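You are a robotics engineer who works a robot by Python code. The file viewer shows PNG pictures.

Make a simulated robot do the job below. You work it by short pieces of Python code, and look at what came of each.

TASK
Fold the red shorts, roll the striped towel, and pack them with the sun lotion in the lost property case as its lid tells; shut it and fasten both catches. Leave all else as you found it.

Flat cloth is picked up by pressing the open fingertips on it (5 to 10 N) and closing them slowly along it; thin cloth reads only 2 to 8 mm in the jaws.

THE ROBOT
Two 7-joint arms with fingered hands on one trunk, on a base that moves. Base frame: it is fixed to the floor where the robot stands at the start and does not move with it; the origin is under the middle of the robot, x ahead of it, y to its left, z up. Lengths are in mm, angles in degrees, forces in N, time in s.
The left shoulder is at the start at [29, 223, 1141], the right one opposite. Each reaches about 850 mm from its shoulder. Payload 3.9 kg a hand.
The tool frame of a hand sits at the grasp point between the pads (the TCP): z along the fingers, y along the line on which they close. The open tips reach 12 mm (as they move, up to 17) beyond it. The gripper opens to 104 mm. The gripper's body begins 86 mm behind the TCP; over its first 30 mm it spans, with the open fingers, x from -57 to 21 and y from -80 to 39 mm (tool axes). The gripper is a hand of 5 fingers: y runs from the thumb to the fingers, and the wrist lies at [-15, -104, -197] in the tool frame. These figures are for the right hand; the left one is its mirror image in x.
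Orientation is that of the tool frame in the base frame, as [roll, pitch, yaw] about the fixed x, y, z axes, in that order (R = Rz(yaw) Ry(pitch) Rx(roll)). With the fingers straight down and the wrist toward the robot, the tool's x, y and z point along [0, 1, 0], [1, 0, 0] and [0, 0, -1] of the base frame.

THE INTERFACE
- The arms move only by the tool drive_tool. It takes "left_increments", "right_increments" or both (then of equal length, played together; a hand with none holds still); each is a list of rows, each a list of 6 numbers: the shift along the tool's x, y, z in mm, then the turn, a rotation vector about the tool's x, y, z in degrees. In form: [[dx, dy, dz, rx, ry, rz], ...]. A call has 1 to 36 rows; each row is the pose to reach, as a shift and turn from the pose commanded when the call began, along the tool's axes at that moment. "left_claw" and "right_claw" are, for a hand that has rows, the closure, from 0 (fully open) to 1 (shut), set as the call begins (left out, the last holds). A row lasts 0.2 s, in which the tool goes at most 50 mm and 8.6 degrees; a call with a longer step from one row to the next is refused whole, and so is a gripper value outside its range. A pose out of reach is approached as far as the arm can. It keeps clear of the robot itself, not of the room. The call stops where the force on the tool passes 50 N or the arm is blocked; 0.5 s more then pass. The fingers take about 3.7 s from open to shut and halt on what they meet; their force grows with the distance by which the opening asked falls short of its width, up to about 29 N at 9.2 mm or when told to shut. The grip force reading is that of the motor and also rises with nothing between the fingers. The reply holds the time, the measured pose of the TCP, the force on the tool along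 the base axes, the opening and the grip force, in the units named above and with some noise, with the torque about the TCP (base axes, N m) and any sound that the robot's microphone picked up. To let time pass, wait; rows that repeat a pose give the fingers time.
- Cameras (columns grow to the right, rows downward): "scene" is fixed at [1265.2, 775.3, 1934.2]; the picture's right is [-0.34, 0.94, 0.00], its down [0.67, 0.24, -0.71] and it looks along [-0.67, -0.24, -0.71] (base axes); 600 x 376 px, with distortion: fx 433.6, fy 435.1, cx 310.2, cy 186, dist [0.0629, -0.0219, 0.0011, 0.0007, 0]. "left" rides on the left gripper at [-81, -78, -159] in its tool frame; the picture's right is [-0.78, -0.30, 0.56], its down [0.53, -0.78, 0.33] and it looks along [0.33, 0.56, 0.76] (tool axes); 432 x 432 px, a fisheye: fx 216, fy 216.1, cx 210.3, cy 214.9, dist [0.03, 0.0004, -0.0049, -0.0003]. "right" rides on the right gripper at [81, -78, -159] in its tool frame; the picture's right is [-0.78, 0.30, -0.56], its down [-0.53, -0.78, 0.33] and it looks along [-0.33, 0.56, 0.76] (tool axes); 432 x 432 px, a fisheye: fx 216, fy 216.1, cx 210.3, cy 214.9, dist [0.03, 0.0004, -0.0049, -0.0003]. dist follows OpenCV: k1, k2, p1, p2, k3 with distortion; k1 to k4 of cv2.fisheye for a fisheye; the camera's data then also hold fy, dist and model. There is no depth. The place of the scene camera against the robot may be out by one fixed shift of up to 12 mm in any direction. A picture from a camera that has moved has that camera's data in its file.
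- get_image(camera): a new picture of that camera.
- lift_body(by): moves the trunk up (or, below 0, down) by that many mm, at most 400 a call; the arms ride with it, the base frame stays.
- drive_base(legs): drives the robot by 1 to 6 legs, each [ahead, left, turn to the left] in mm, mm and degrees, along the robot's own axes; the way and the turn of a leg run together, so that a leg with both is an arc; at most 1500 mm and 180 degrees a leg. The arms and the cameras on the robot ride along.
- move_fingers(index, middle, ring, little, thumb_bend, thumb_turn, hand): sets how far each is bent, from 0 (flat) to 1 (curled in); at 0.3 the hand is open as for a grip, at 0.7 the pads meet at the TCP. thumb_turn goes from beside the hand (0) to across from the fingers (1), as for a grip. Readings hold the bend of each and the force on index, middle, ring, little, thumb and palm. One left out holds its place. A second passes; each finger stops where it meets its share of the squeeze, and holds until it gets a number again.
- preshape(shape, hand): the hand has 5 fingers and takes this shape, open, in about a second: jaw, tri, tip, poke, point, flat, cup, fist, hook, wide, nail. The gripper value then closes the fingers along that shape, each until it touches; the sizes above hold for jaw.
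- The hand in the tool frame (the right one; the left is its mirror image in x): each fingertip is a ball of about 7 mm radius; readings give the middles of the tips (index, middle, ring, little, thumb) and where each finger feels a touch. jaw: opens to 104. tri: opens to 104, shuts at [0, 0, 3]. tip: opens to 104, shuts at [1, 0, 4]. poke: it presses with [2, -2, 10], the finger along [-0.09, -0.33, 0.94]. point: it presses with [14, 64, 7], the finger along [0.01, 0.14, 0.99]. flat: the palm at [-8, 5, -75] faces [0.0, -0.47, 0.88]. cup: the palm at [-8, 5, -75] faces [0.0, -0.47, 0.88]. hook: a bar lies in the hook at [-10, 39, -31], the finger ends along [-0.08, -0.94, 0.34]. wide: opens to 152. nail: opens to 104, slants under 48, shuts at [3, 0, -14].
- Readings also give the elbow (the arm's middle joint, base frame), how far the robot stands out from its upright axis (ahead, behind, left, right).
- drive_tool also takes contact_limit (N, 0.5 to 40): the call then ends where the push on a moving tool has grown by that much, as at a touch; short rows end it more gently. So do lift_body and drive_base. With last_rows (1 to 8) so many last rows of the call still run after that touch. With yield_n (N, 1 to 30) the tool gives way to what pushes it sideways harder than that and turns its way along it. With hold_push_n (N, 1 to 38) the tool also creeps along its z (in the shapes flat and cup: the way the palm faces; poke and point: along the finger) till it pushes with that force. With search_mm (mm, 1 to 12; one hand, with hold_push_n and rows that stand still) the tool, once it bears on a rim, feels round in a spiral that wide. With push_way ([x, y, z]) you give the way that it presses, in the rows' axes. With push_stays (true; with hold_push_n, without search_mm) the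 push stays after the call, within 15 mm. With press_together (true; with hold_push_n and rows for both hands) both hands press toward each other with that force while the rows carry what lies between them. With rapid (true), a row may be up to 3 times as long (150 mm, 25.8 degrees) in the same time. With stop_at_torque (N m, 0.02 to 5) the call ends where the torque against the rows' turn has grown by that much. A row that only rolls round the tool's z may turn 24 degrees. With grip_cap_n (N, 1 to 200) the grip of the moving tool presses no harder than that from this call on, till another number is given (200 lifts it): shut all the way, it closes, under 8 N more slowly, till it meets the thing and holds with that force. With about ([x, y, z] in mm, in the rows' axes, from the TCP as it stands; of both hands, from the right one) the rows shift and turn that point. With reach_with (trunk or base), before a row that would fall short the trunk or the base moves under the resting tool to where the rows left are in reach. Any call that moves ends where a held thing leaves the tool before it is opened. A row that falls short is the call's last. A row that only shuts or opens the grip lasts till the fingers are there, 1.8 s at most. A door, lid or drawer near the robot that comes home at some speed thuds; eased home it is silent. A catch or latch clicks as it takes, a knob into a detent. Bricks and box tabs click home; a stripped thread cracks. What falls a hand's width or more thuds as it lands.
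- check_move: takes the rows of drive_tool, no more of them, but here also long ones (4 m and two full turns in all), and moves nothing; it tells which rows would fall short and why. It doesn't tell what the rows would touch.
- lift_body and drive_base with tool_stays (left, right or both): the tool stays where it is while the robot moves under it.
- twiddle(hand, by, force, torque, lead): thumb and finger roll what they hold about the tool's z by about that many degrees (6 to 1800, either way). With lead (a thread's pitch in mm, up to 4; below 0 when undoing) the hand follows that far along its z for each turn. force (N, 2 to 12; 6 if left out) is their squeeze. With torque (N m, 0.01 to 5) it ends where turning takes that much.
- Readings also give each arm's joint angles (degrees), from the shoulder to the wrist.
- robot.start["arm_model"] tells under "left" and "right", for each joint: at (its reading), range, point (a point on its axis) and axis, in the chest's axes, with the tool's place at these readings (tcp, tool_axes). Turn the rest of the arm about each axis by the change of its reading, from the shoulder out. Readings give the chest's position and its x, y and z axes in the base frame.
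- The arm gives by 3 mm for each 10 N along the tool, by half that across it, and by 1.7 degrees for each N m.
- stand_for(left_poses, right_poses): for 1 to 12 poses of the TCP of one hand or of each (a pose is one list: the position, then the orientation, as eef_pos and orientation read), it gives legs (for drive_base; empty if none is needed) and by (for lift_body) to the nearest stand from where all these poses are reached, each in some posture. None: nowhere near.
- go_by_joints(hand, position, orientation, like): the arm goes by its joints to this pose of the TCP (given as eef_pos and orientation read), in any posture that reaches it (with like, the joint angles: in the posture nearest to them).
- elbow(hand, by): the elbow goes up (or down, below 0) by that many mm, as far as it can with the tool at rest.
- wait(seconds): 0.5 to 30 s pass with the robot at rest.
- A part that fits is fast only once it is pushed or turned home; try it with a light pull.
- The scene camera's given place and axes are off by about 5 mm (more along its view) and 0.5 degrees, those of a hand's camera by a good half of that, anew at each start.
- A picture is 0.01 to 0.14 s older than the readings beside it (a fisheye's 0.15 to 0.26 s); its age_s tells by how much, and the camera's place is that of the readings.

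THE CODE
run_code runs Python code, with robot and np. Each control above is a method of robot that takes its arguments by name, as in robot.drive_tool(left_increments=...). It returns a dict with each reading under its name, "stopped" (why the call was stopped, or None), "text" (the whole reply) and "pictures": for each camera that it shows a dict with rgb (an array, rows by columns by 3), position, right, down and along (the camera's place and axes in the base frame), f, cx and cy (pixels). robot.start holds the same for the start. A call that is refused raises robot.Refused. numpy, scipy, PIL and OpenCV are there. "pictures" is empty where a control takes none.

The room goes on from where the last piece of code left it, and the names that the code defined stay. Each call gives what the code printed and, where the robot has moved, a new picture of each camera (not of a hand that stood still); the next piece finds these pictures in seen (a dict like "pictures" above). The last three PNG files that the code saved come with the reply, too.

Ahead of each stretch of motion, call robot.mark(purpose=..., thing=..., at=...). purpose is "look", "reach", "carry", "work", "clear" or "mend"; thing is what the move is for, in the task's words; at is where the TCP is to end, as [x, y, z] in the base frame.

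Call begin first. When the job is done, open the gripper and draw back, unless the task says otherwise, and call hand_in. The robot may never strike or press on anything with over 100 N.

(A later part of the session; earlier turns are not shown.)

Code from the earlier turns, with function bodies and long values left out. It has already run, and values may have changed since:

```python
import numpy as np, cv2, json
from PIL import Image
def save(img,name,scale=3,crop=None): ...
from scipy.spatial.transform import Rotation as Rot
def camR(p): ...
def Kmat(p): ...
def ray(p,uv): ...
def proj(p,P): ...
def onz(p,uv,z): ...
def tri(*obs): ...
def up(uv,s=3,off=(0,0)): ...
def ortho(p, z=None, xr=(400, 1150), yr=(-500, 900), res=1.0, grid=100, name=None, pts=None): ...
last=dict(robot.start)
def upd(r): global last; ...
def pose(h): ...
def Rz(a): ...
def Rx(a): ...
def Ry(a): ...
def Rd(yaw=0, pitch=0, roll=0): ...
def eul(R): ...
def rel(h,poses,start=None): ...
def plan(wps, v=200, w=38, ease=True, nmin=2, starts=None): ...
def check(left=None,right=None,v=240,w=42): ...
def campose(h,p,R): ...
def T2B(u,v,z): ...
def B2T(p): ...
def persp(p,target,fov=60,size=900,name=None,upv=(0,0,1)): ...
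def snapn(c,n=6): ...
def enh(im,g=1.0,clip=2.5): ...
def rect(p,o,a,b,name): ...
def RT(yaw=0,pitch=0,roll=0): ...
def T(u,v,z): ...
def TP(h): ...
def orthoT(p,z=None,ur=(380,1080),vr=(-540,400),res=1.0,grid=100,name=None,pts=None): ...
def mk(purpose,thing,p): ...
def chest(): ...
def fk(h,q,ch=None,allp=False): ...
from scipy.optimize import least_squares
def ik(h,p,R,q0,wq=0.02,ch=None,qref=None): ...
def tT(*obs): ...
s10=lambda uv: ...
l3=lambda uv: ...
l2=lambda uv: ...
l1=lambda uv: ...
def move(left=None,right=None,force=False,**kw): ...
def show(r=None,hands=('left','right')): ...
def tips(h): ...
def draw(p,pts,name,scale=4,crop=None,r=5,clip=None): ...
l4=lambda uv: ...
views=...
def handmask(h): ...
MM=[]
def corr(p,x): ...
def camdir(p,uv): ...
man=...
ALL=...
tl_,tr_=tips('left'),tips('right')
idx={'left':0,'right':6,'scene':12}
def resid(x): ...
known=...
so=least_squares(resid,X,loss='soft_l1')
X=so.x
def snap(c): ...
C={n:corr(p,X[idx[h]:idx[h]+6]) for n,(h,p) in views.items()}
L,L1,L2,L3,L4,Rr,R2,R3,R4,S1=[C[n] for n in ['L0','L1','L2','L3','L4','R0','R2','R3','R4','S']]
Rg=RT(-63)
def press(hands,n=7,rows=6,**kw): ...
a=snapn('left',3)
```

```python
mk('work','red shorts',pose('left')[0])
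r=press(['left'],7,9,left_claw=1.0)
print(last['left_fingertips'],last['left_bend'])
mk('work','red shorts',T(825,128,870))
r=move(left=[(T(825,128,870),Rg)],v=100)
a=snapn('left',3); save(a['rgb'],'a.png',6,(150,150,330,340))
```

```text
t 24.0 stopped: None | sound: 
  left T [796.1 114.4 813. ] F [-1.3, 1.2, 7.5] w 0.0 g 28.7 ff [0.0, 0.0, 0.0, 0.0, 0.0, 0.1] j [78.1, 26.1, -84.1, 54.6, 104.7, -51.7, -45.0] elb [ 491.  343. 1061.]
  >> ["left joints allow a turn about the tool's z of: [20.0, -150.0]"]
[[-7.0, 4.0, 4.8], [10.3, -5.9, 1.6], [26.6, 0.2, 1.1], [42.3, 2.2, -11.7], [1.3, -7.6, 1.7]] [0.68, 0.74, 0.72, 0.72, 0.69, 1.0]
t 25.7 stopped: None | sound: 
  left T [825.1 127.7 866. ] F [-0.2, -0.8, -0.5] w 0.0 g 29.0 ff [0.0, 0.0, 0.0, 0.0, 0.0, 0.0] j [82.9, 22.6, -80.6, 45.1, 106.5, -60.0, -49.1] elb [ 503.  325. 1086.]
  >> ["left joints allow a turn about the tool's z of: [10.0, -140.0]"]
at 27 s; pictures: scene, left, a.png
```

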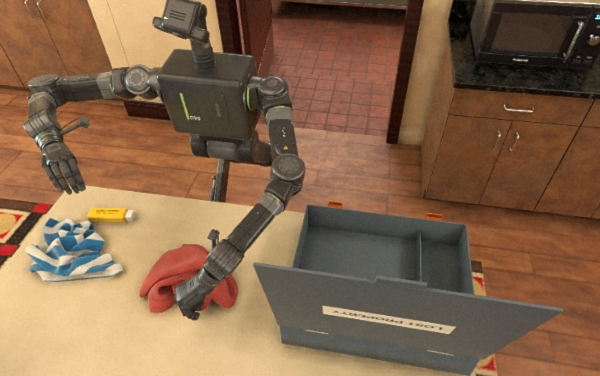

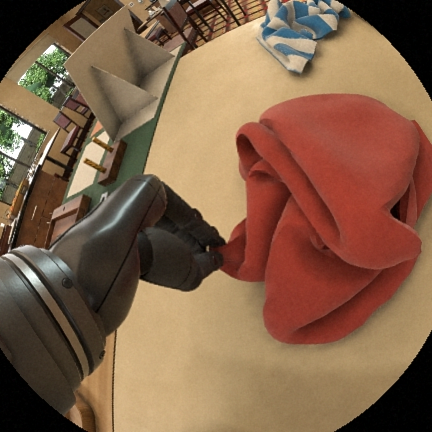

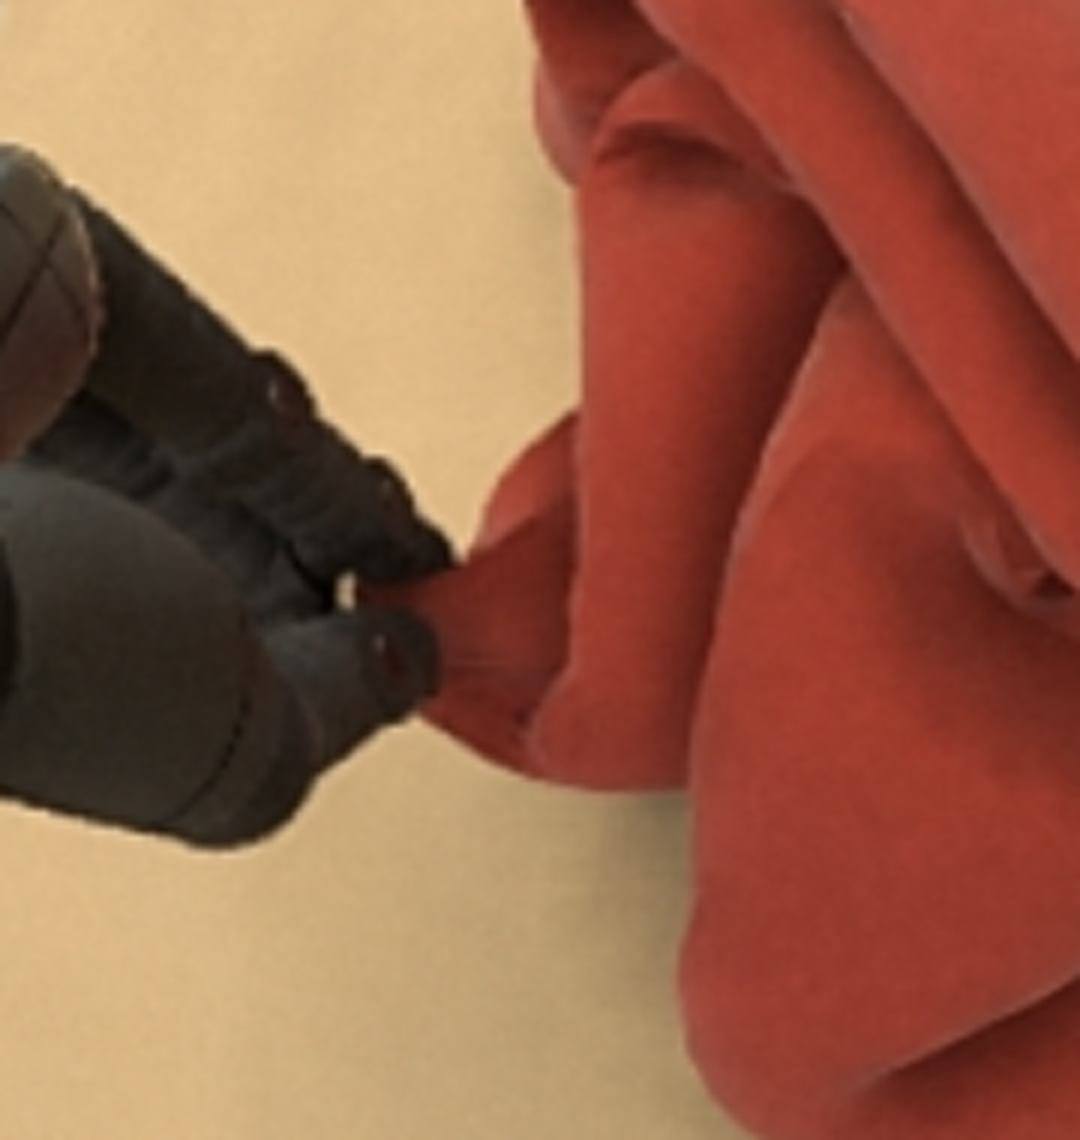

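```python
wp=[(T(790,110,1000),RT(-58,12)),(T(730,90,1250),RT(-50,42)),(T(700,80,1490),RT(-45,70))]
for p,R in wp: print(ik('left',p,R,last['left_joint angles']))
mk('work','red shorts',wp[-1][0])
r=move(left=wp,v=180,hold=4)
R5=snapn('right',3); S5=snapn('scene',4); L5=snapn('left',3)
save(S5['rgb'],'a.png',4,(20,20,320,340)); save(R5['rgb'],'b.png',3)
```

```text
(array([ 89.7,  36.9, -77.2,  73.3, 104.5, -54. , -27.5]), 0.0, 0.0)
(array([ 99.3,  48.5, -63.2,  96.4,  96.3, -41.2,   1.5]), 0.0, 0.0)
(array([105.9,  36. , -42.8,  88.9,  74. , -39.8,  18.7]), 0.0, 0.0)
t 32.8 stopped: None | sound: 
  left T [ 701.6   76.6 1490.3] F [-0.2, -0.3, -2.7] w 0.0 g 29.8 ff [0.0, 0.0, 0.0, 0.1, 0.0, 0.1] j [119.1, 42.8, -64.8, 88.5, 82.1, -27.1, 24.1] elb [ 423.  426. 1257.]
  >> ["left joints allow a turn about the tool's z of: [0.0, 0.0]"]
at 37 s; pictures: scene, left, a.png, b.png
```

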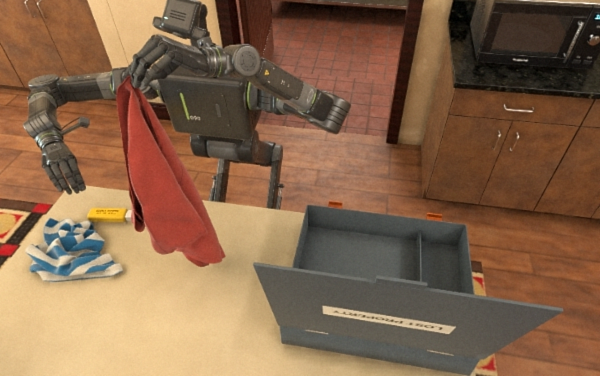

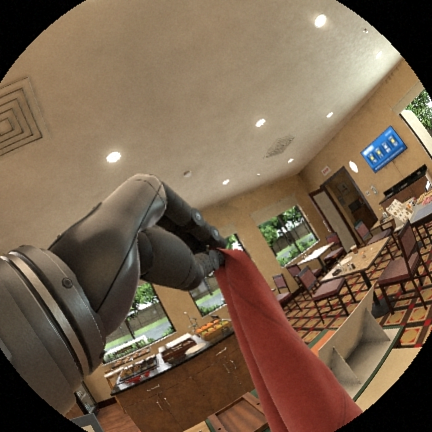

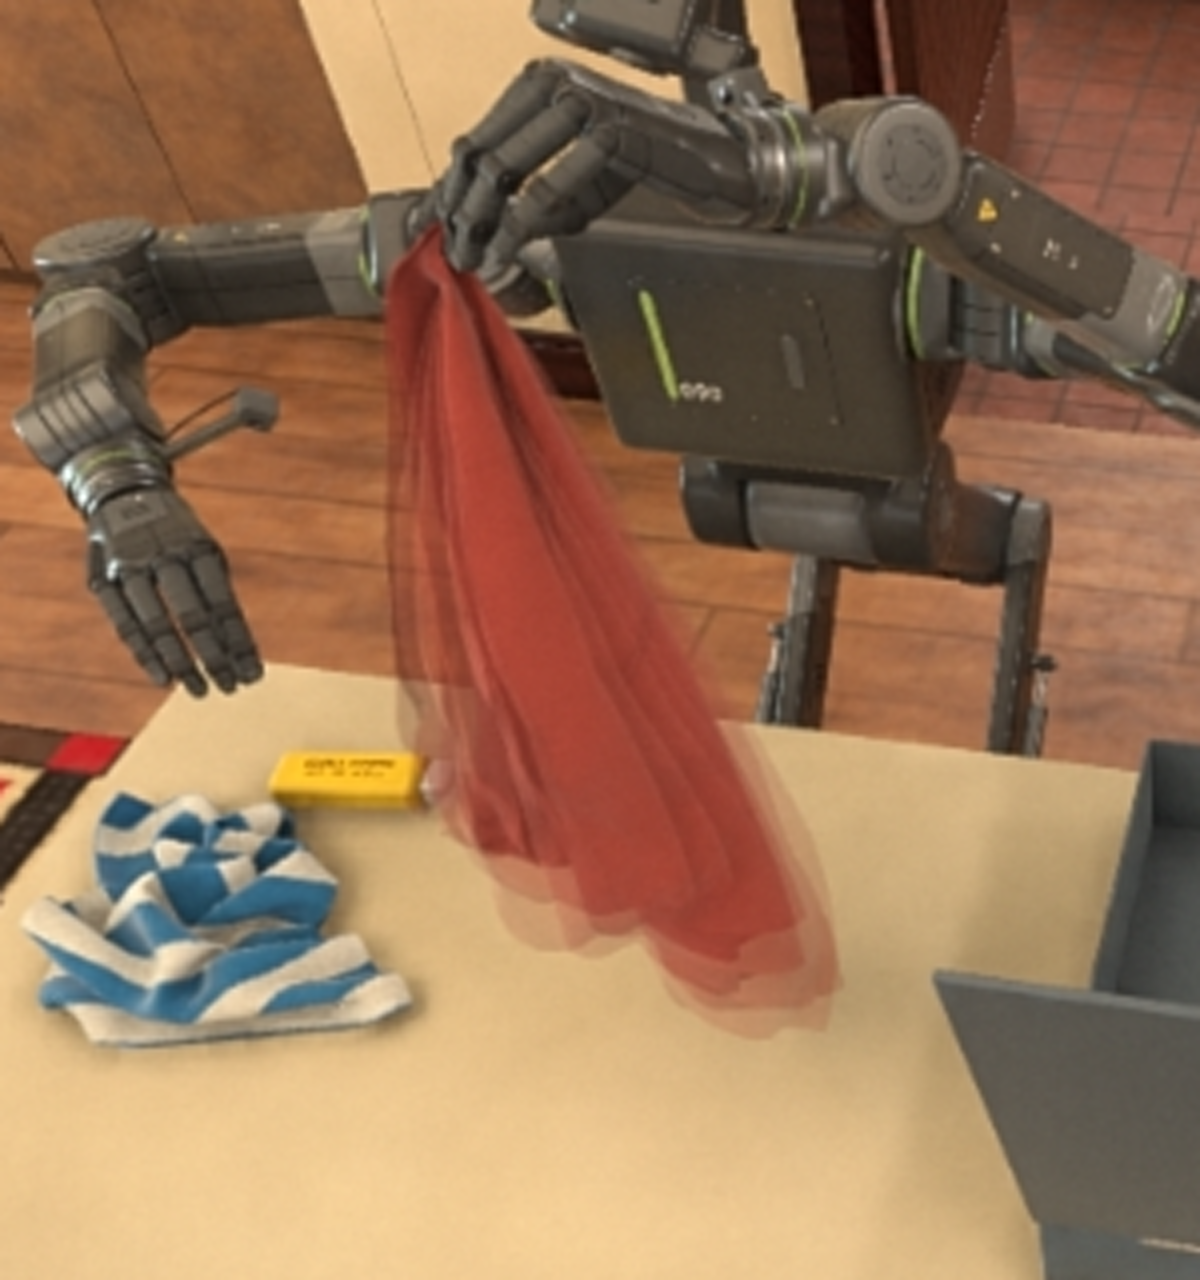

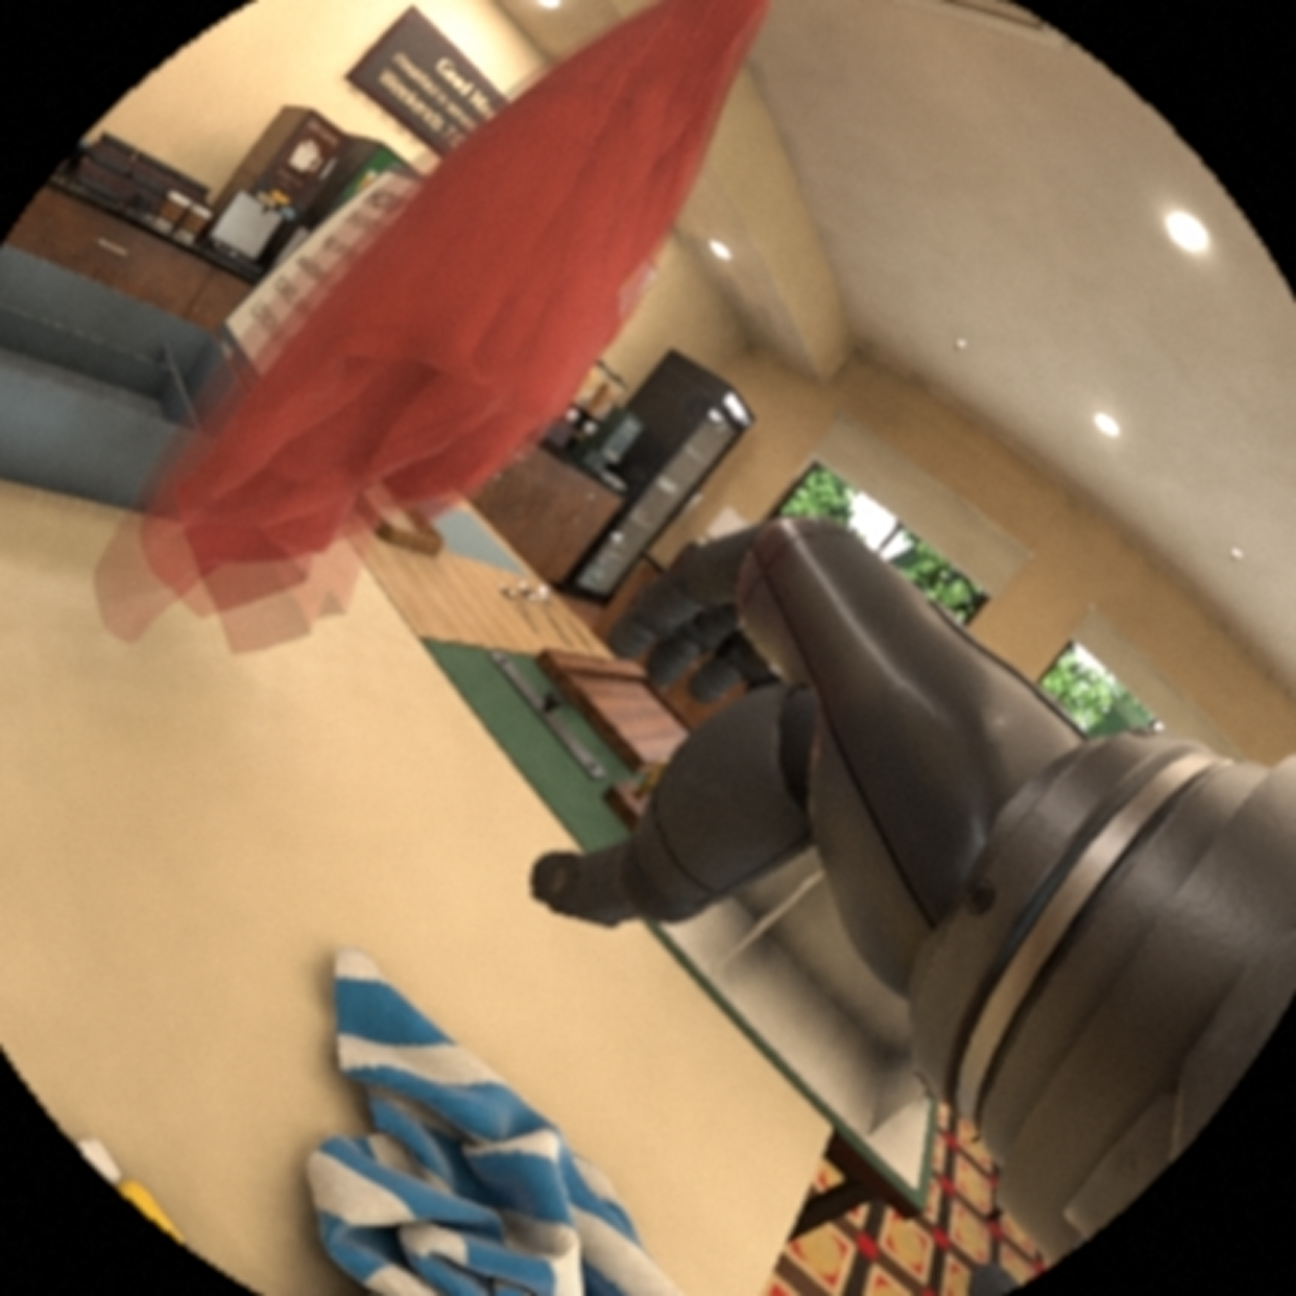

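```python
r=upd(robot.wait(seconds=3)); show(r)
R5=snap('right'); S5=snap('scene'); R5b=snap('right'); S5b=snap('scene')
a=draw(S5,[],None,5,(100,60,250,290),clip=2) if False else None
def crop(p,box,scale,clip=None):
    a=p['rgb'] if clip is None else enh(p['rgb'],clip=clip)
    return cv2.resize(a[box[1]:box[3],box[0]:box[2]],None,fx=scale,fy=scale,interpolation=cv2.INTER_CUBIC)
Image.fromarray(np.hstack([crop(S5,(100,60,250,290),5,2),crop(S5b,(100,60,250,290),5,2)])).save('a.png')
V1=persp(R5,T(700,77,1130),80,900);V2=persp(R5b,T(700,77,1130),80,900)
Image.fromarray(np.hstack([enh(V1['rgb']),enh(V2['rgb'])])).save('b.png')
```

```text
t 44.3 stopped: None | sound: 
  left T [ 701.7   76.8 1490.1] F [-0.3, -0.3, -2.5] w 0.0 g 29.2 ff [0.0, 0.0, 0.0, 0.0, 0.0, 0.0] j [119.1, 42.8, -64.8, 88.5, 82.1, -27.1, 24.0] elb [ 423.  426. 1257.]
  right T [ 639.8 -229.9 1080.2] F [0.1, 0.4, 0.4] w 69.0 g 0.1 ff [0.1, 0.0, 0.1, 0.0, 0.0, 0.0] j [50.3, 80.2, -37.5, 121.0, 106.1, -25.9, -17.3] elb [ 255. -550. 1106.]
at 46 s; pictures: scene, a.png, b.png
```

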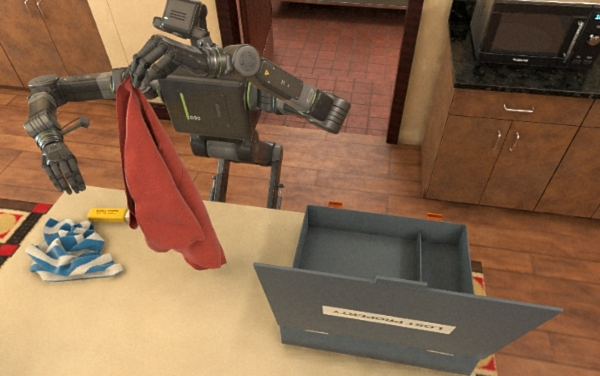

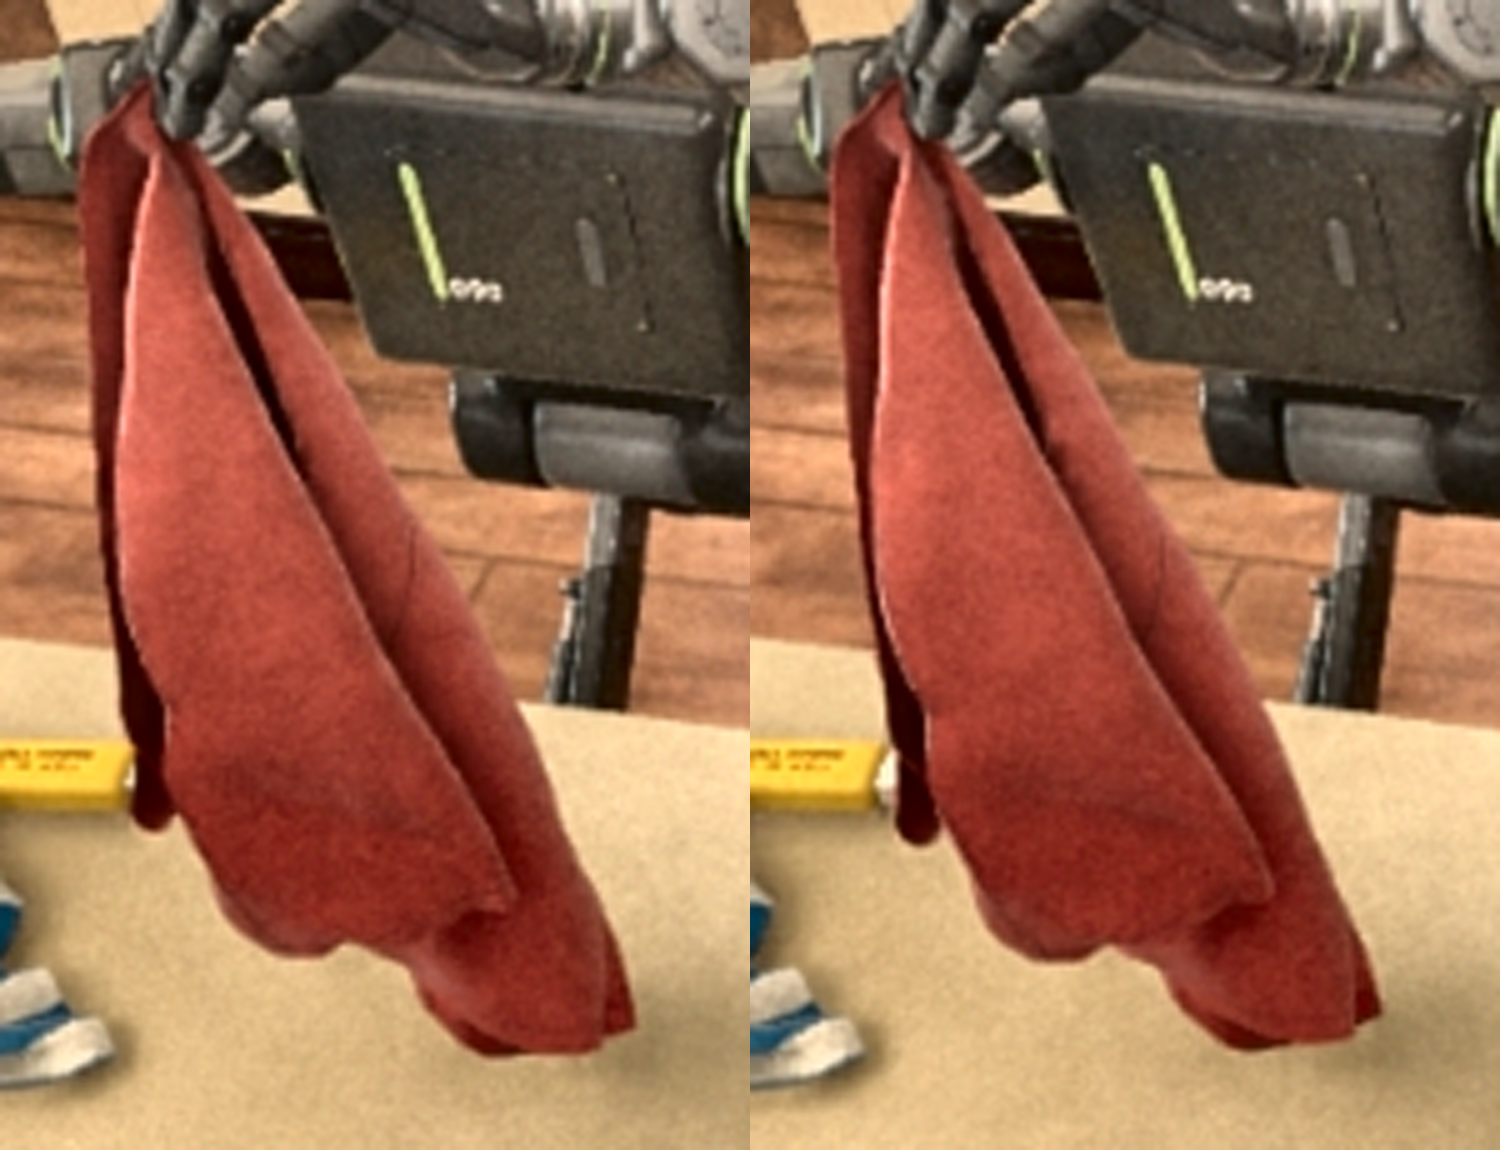

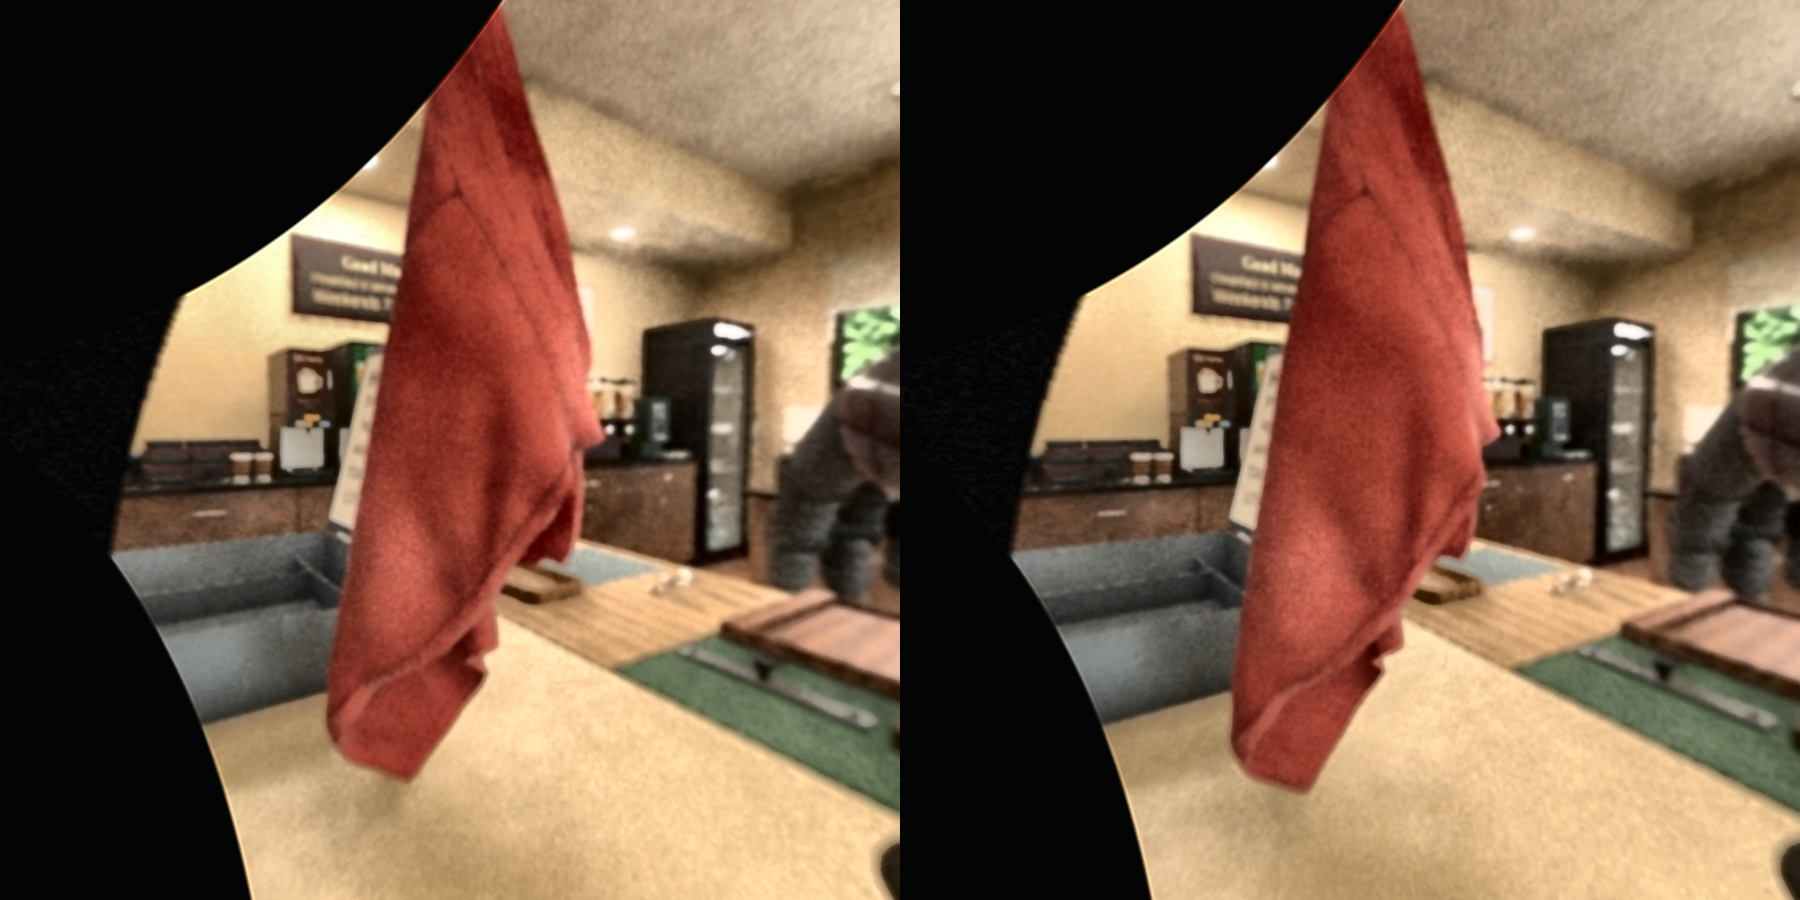

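```python
R5=snap('right'); S5=snap('scene'); L5=snap('left')
V1=persp(R5,T(700,20,1130),40,900); Image.fromarray(enh(V1['rgb'])).save('b.png')
Image.fromarray(crop(S5,(110,150,190,260),10,2)).save('a.png')
Image.fromarray(crop(L5,(190,220,400,432),5,2)).save('c.png')
```

```text
at 46 s; pictures: b.png, a.png, c.png
```

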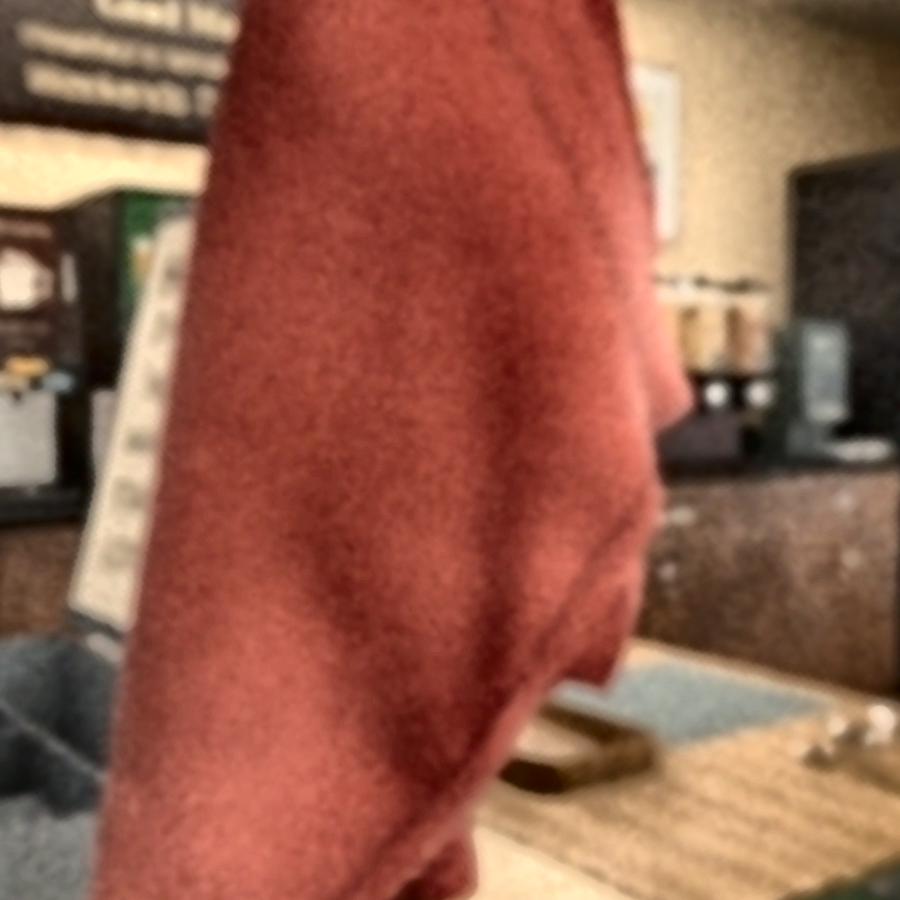

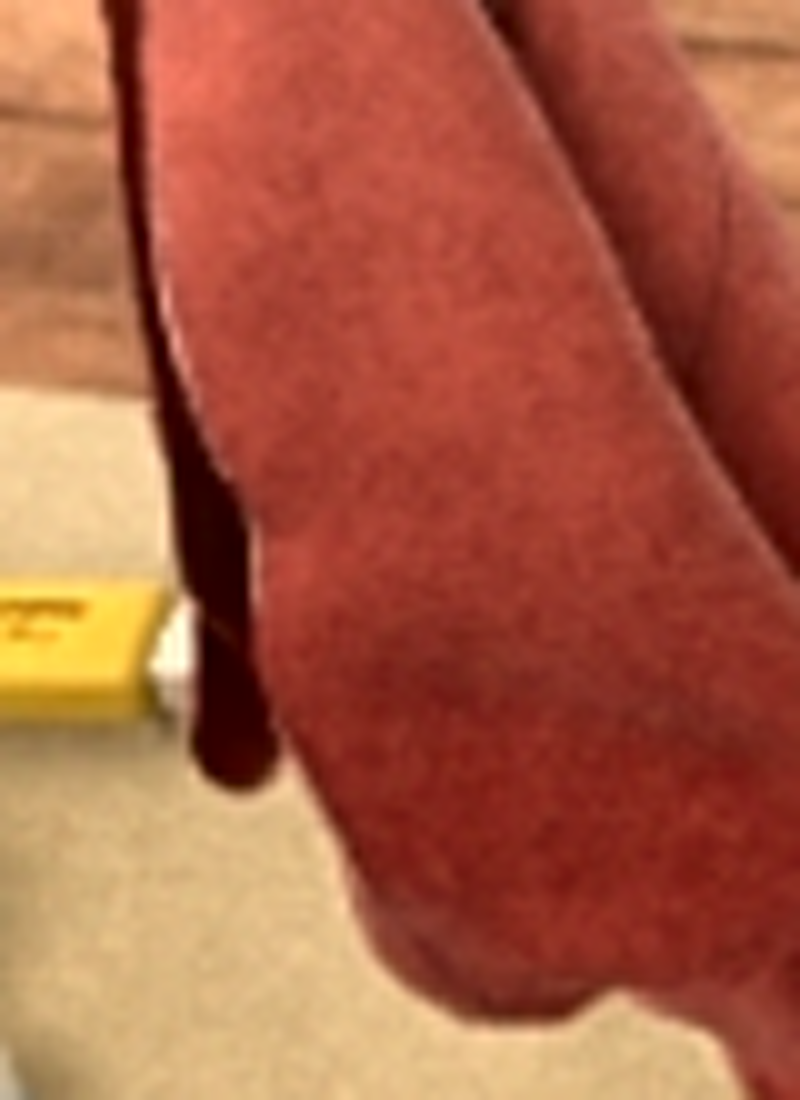

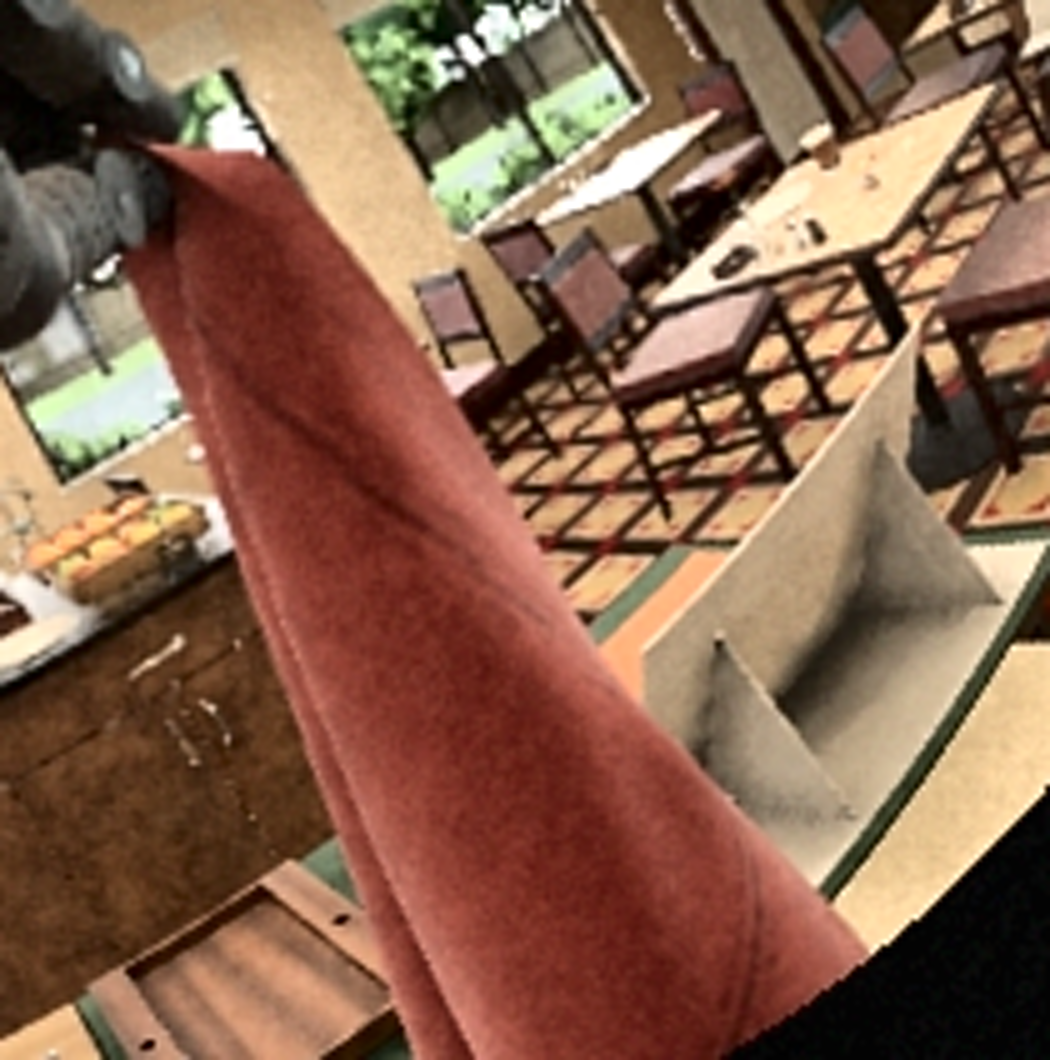

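```python
s5=lambda uv:(S5,up(uv,10,(110,150)))
for a in [(692,412),(655,430),(660,500),(612,685)]:
    for b in [(190,598),(235,650),(238,790),(255,515),(500,1020)]:
        print(a,b,tT((V1,a),s5(b)))
print(B2T(R5['position']))
```

```text
(692, 412) (190, 598) (array([ 753.8,  -20.3, 1142. ]), [8.5, 8.5])
(692, 412) (235, 650) (array([ 768.9,   -4. , 1141.3]), [10.5, 10.5])
(692, 412) (238, 790) (array([ 803.9,   19.7, 1139.8]), [4.3, 4.3])
(692, 412) (255, 515) (array([ 734.3,  -23.7, 1143.2]), [19.3, 19.3])
(692, 412) (500, 1020) (array([ 865.7,   95.5, 1137.4]), [18.5, 18.5])
(655, 430) (190, 598) (array([ 745.9,  -20. , 1136.5]), [3.0, 3.0])
(655, 430) (235, 650) (array([ 760.6,   -3.4, 1135.6]), [4.7, 4.7])
(655, 430) (238, 790) (array([ 794.8,   20.2, 1133.4]), [2.2, 2.2])
(655, 430) (255, 515) (array([ 727. ,  -23. , 1138.1]), [14.0, 14.0])
(655, 430) (500, 1020) (array([ 855.6,   97.1, 1129.6]), [10.8, 10.8])
(660, 500) (190, 598) (array([ 731.2,  -34.8, 1117. ]), [4.3, 4.3])
(660, 500) (235, 650) (array([ 745.4,  -18.6, 1114.8]), [6.1, 6.1])
(660, 500) (238, 790) (array([ 779.2,    4.2, 1110.4]), [0.9, 0.9])
(660, 500) (255, 515) (array([ 712.3,  -37.4, 1119.3]), [15.5, 15.5])
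(660, 500) (500, 1020) (array([ 838.4,   80.1, 1101.4]), [12.9, 12.9])
(612, 685) (190, 598) (array([ 692.6,  -62.4, 1073. ]), [0.8, 0.8])
(612, 685) (235, 650) (array([ 705.4,  -47. , 1068.1]), [0.8, 0.8])
(612, 685) (238, 790) (array([ 736.6,  -26.1, 1058.2]), [7.1, 7.1])
(612, 685) (255, 515) (array([ 674.8,  -63.5, 1077.4]), [11.3, 11.3])
(612, 685) (500, 1020) (array([ 790.6,   48.9, 1035.8]), [6.2, 6.2])
[ 469.60743266 -291.94999044 1154.52027408]
at 46 s; pictures: none, as the robot has not moved
```

```python
wp=[(T(745,-160,1130),RT(5,0,85))]
print(ik('right',*wp[0],last['right_joint angles']))
mk('reach','red shorts',wp[-1][0])
r=move(right=wp,rc=0.25)
R6=snap('right'); S6=snap('scene')
V2=persp(R6,T(760,20,1130),50,900); Image.fromarray(np.hstack([enh(V1['rgb']),enh(V2['rgb'])])).save('b.png')
save(R6['rgb'],'a.png',3)
```

```text
(array([ 64.7,  52. , -47.6,  87.8, 130. , -37.8,  31.8]), 0.0, 0.0)
t 48.8 stopped: None | sound: 
  right T [ 744.9 -159.6 1130.3] F [-0.3, 0.2, -0.2] w 78.6 g 0.1 ff [0.1, 0.0, 0.0, 0.1, 0.1, 0.1] j [63.5, 51.5, -45.5, 88.6, 127.6, -38.0, 33.4] elb [ 388. -477. 1044.]
  >> ["right joints allow a turn about the tool's z of: [120.0, -100.0]"]
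at 50 s; pictures: scene, right, b.png, a.png
```

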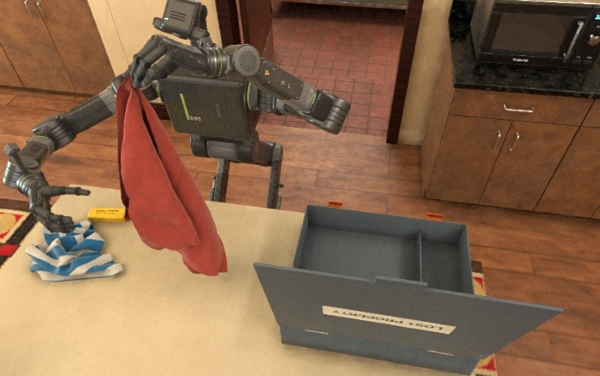

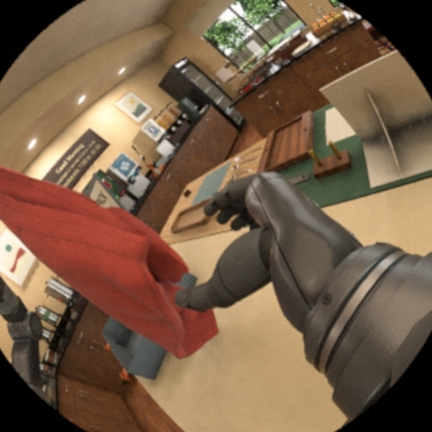

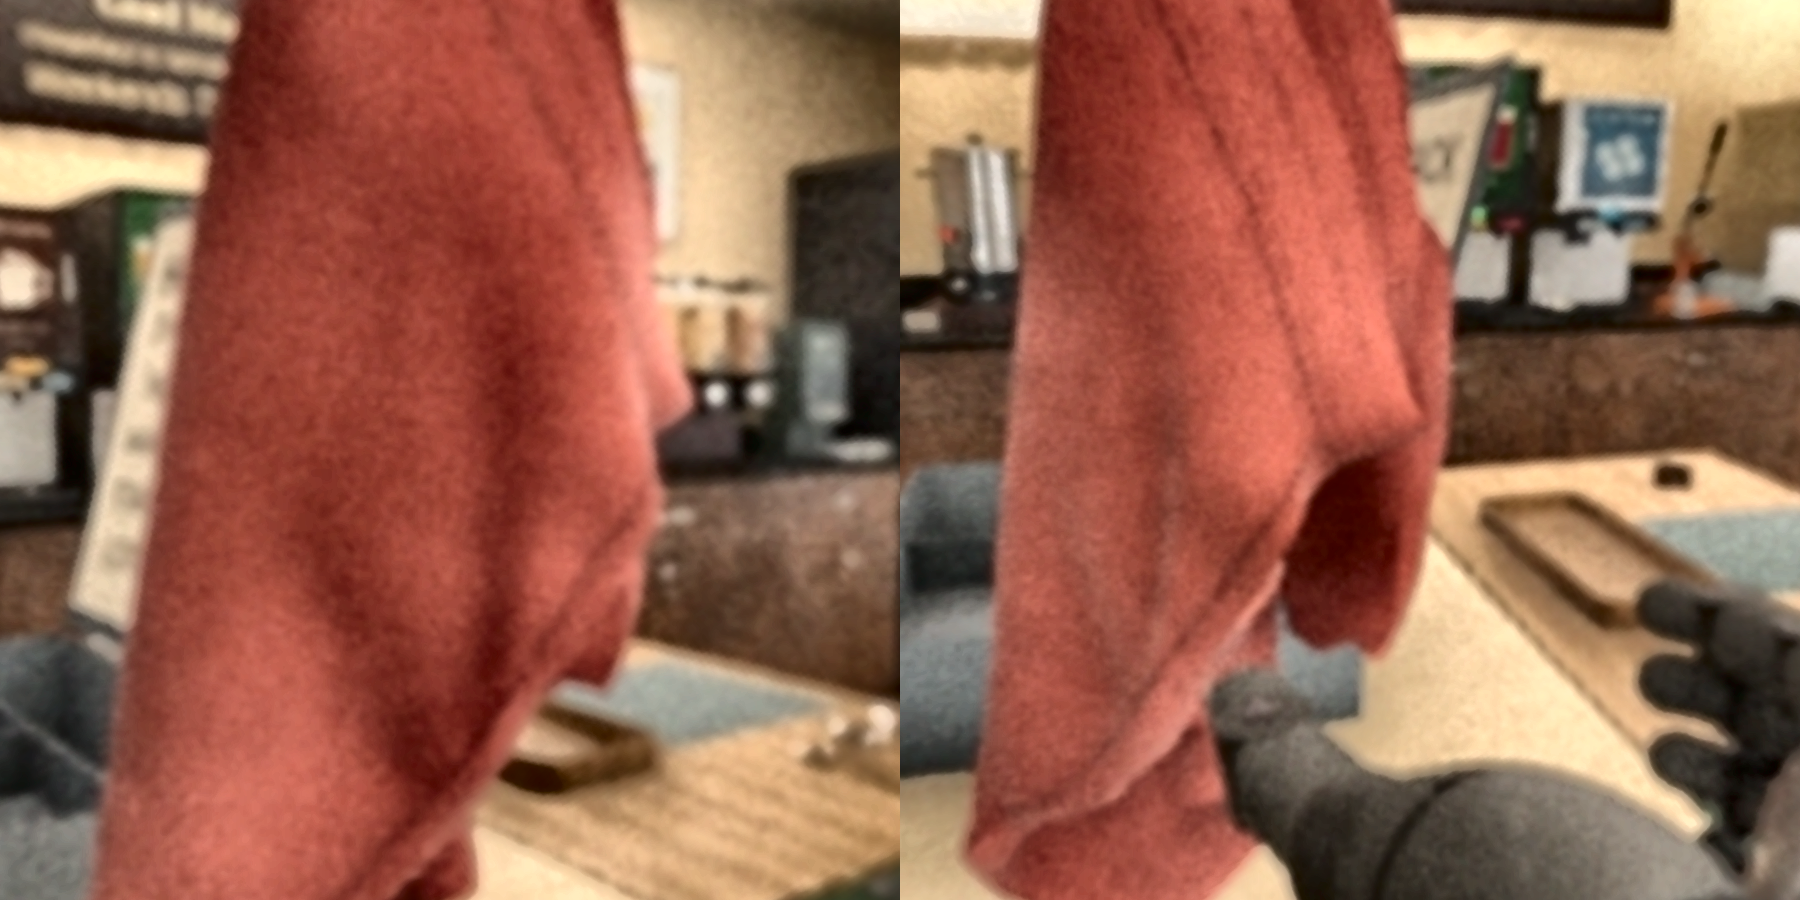

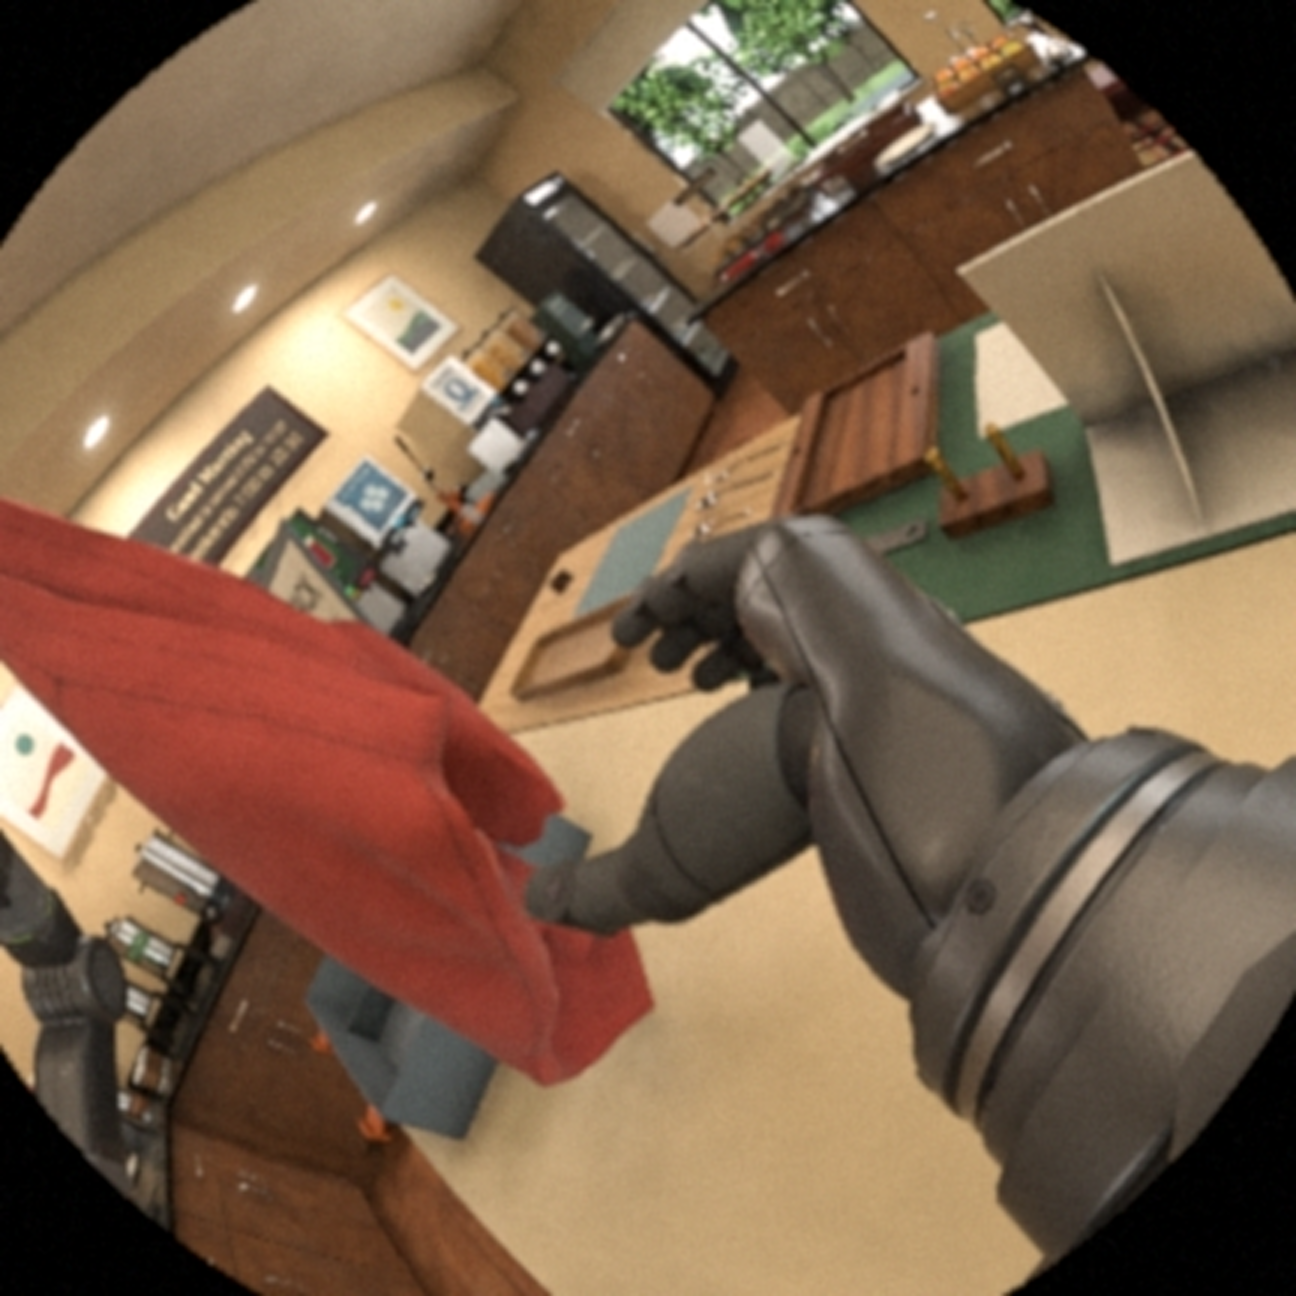

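```python
print('corner',tT((V1,(692,412)),(V2,(522,420))))
print('band end',tT((V1,(655,440)),(V2,(415,455))))
print('other hem',tT((V1,(612,685)),(V2,(477,657))))
ims=[];ss=[];Rs=[];Ss=[]
for i in range(4):
    a=snap('right'); b=snap('scene'); Rs.append(a);Ss.append(b)
    ims.append(enh(persp(a,T(770,20,1130),30,450)['rgb'])); ss.append(crop(b,(110,160,185,260),6,2))
Image.fromarray(np.vstack([np.hstack(ims),np.hstack(ss)])).save('a.png')
```

```text
corner (array([ 780.7,   -6.1, 1143.4]), [2.6, 2.6])
band end (array([ 738. ,  -29.8, 1137.8]), [4.1, 4.1])
other hem (array([ 771.2,   19.9, 1044. ]), [0.1, 0.1])
at 50 s; pictures: a.png
```

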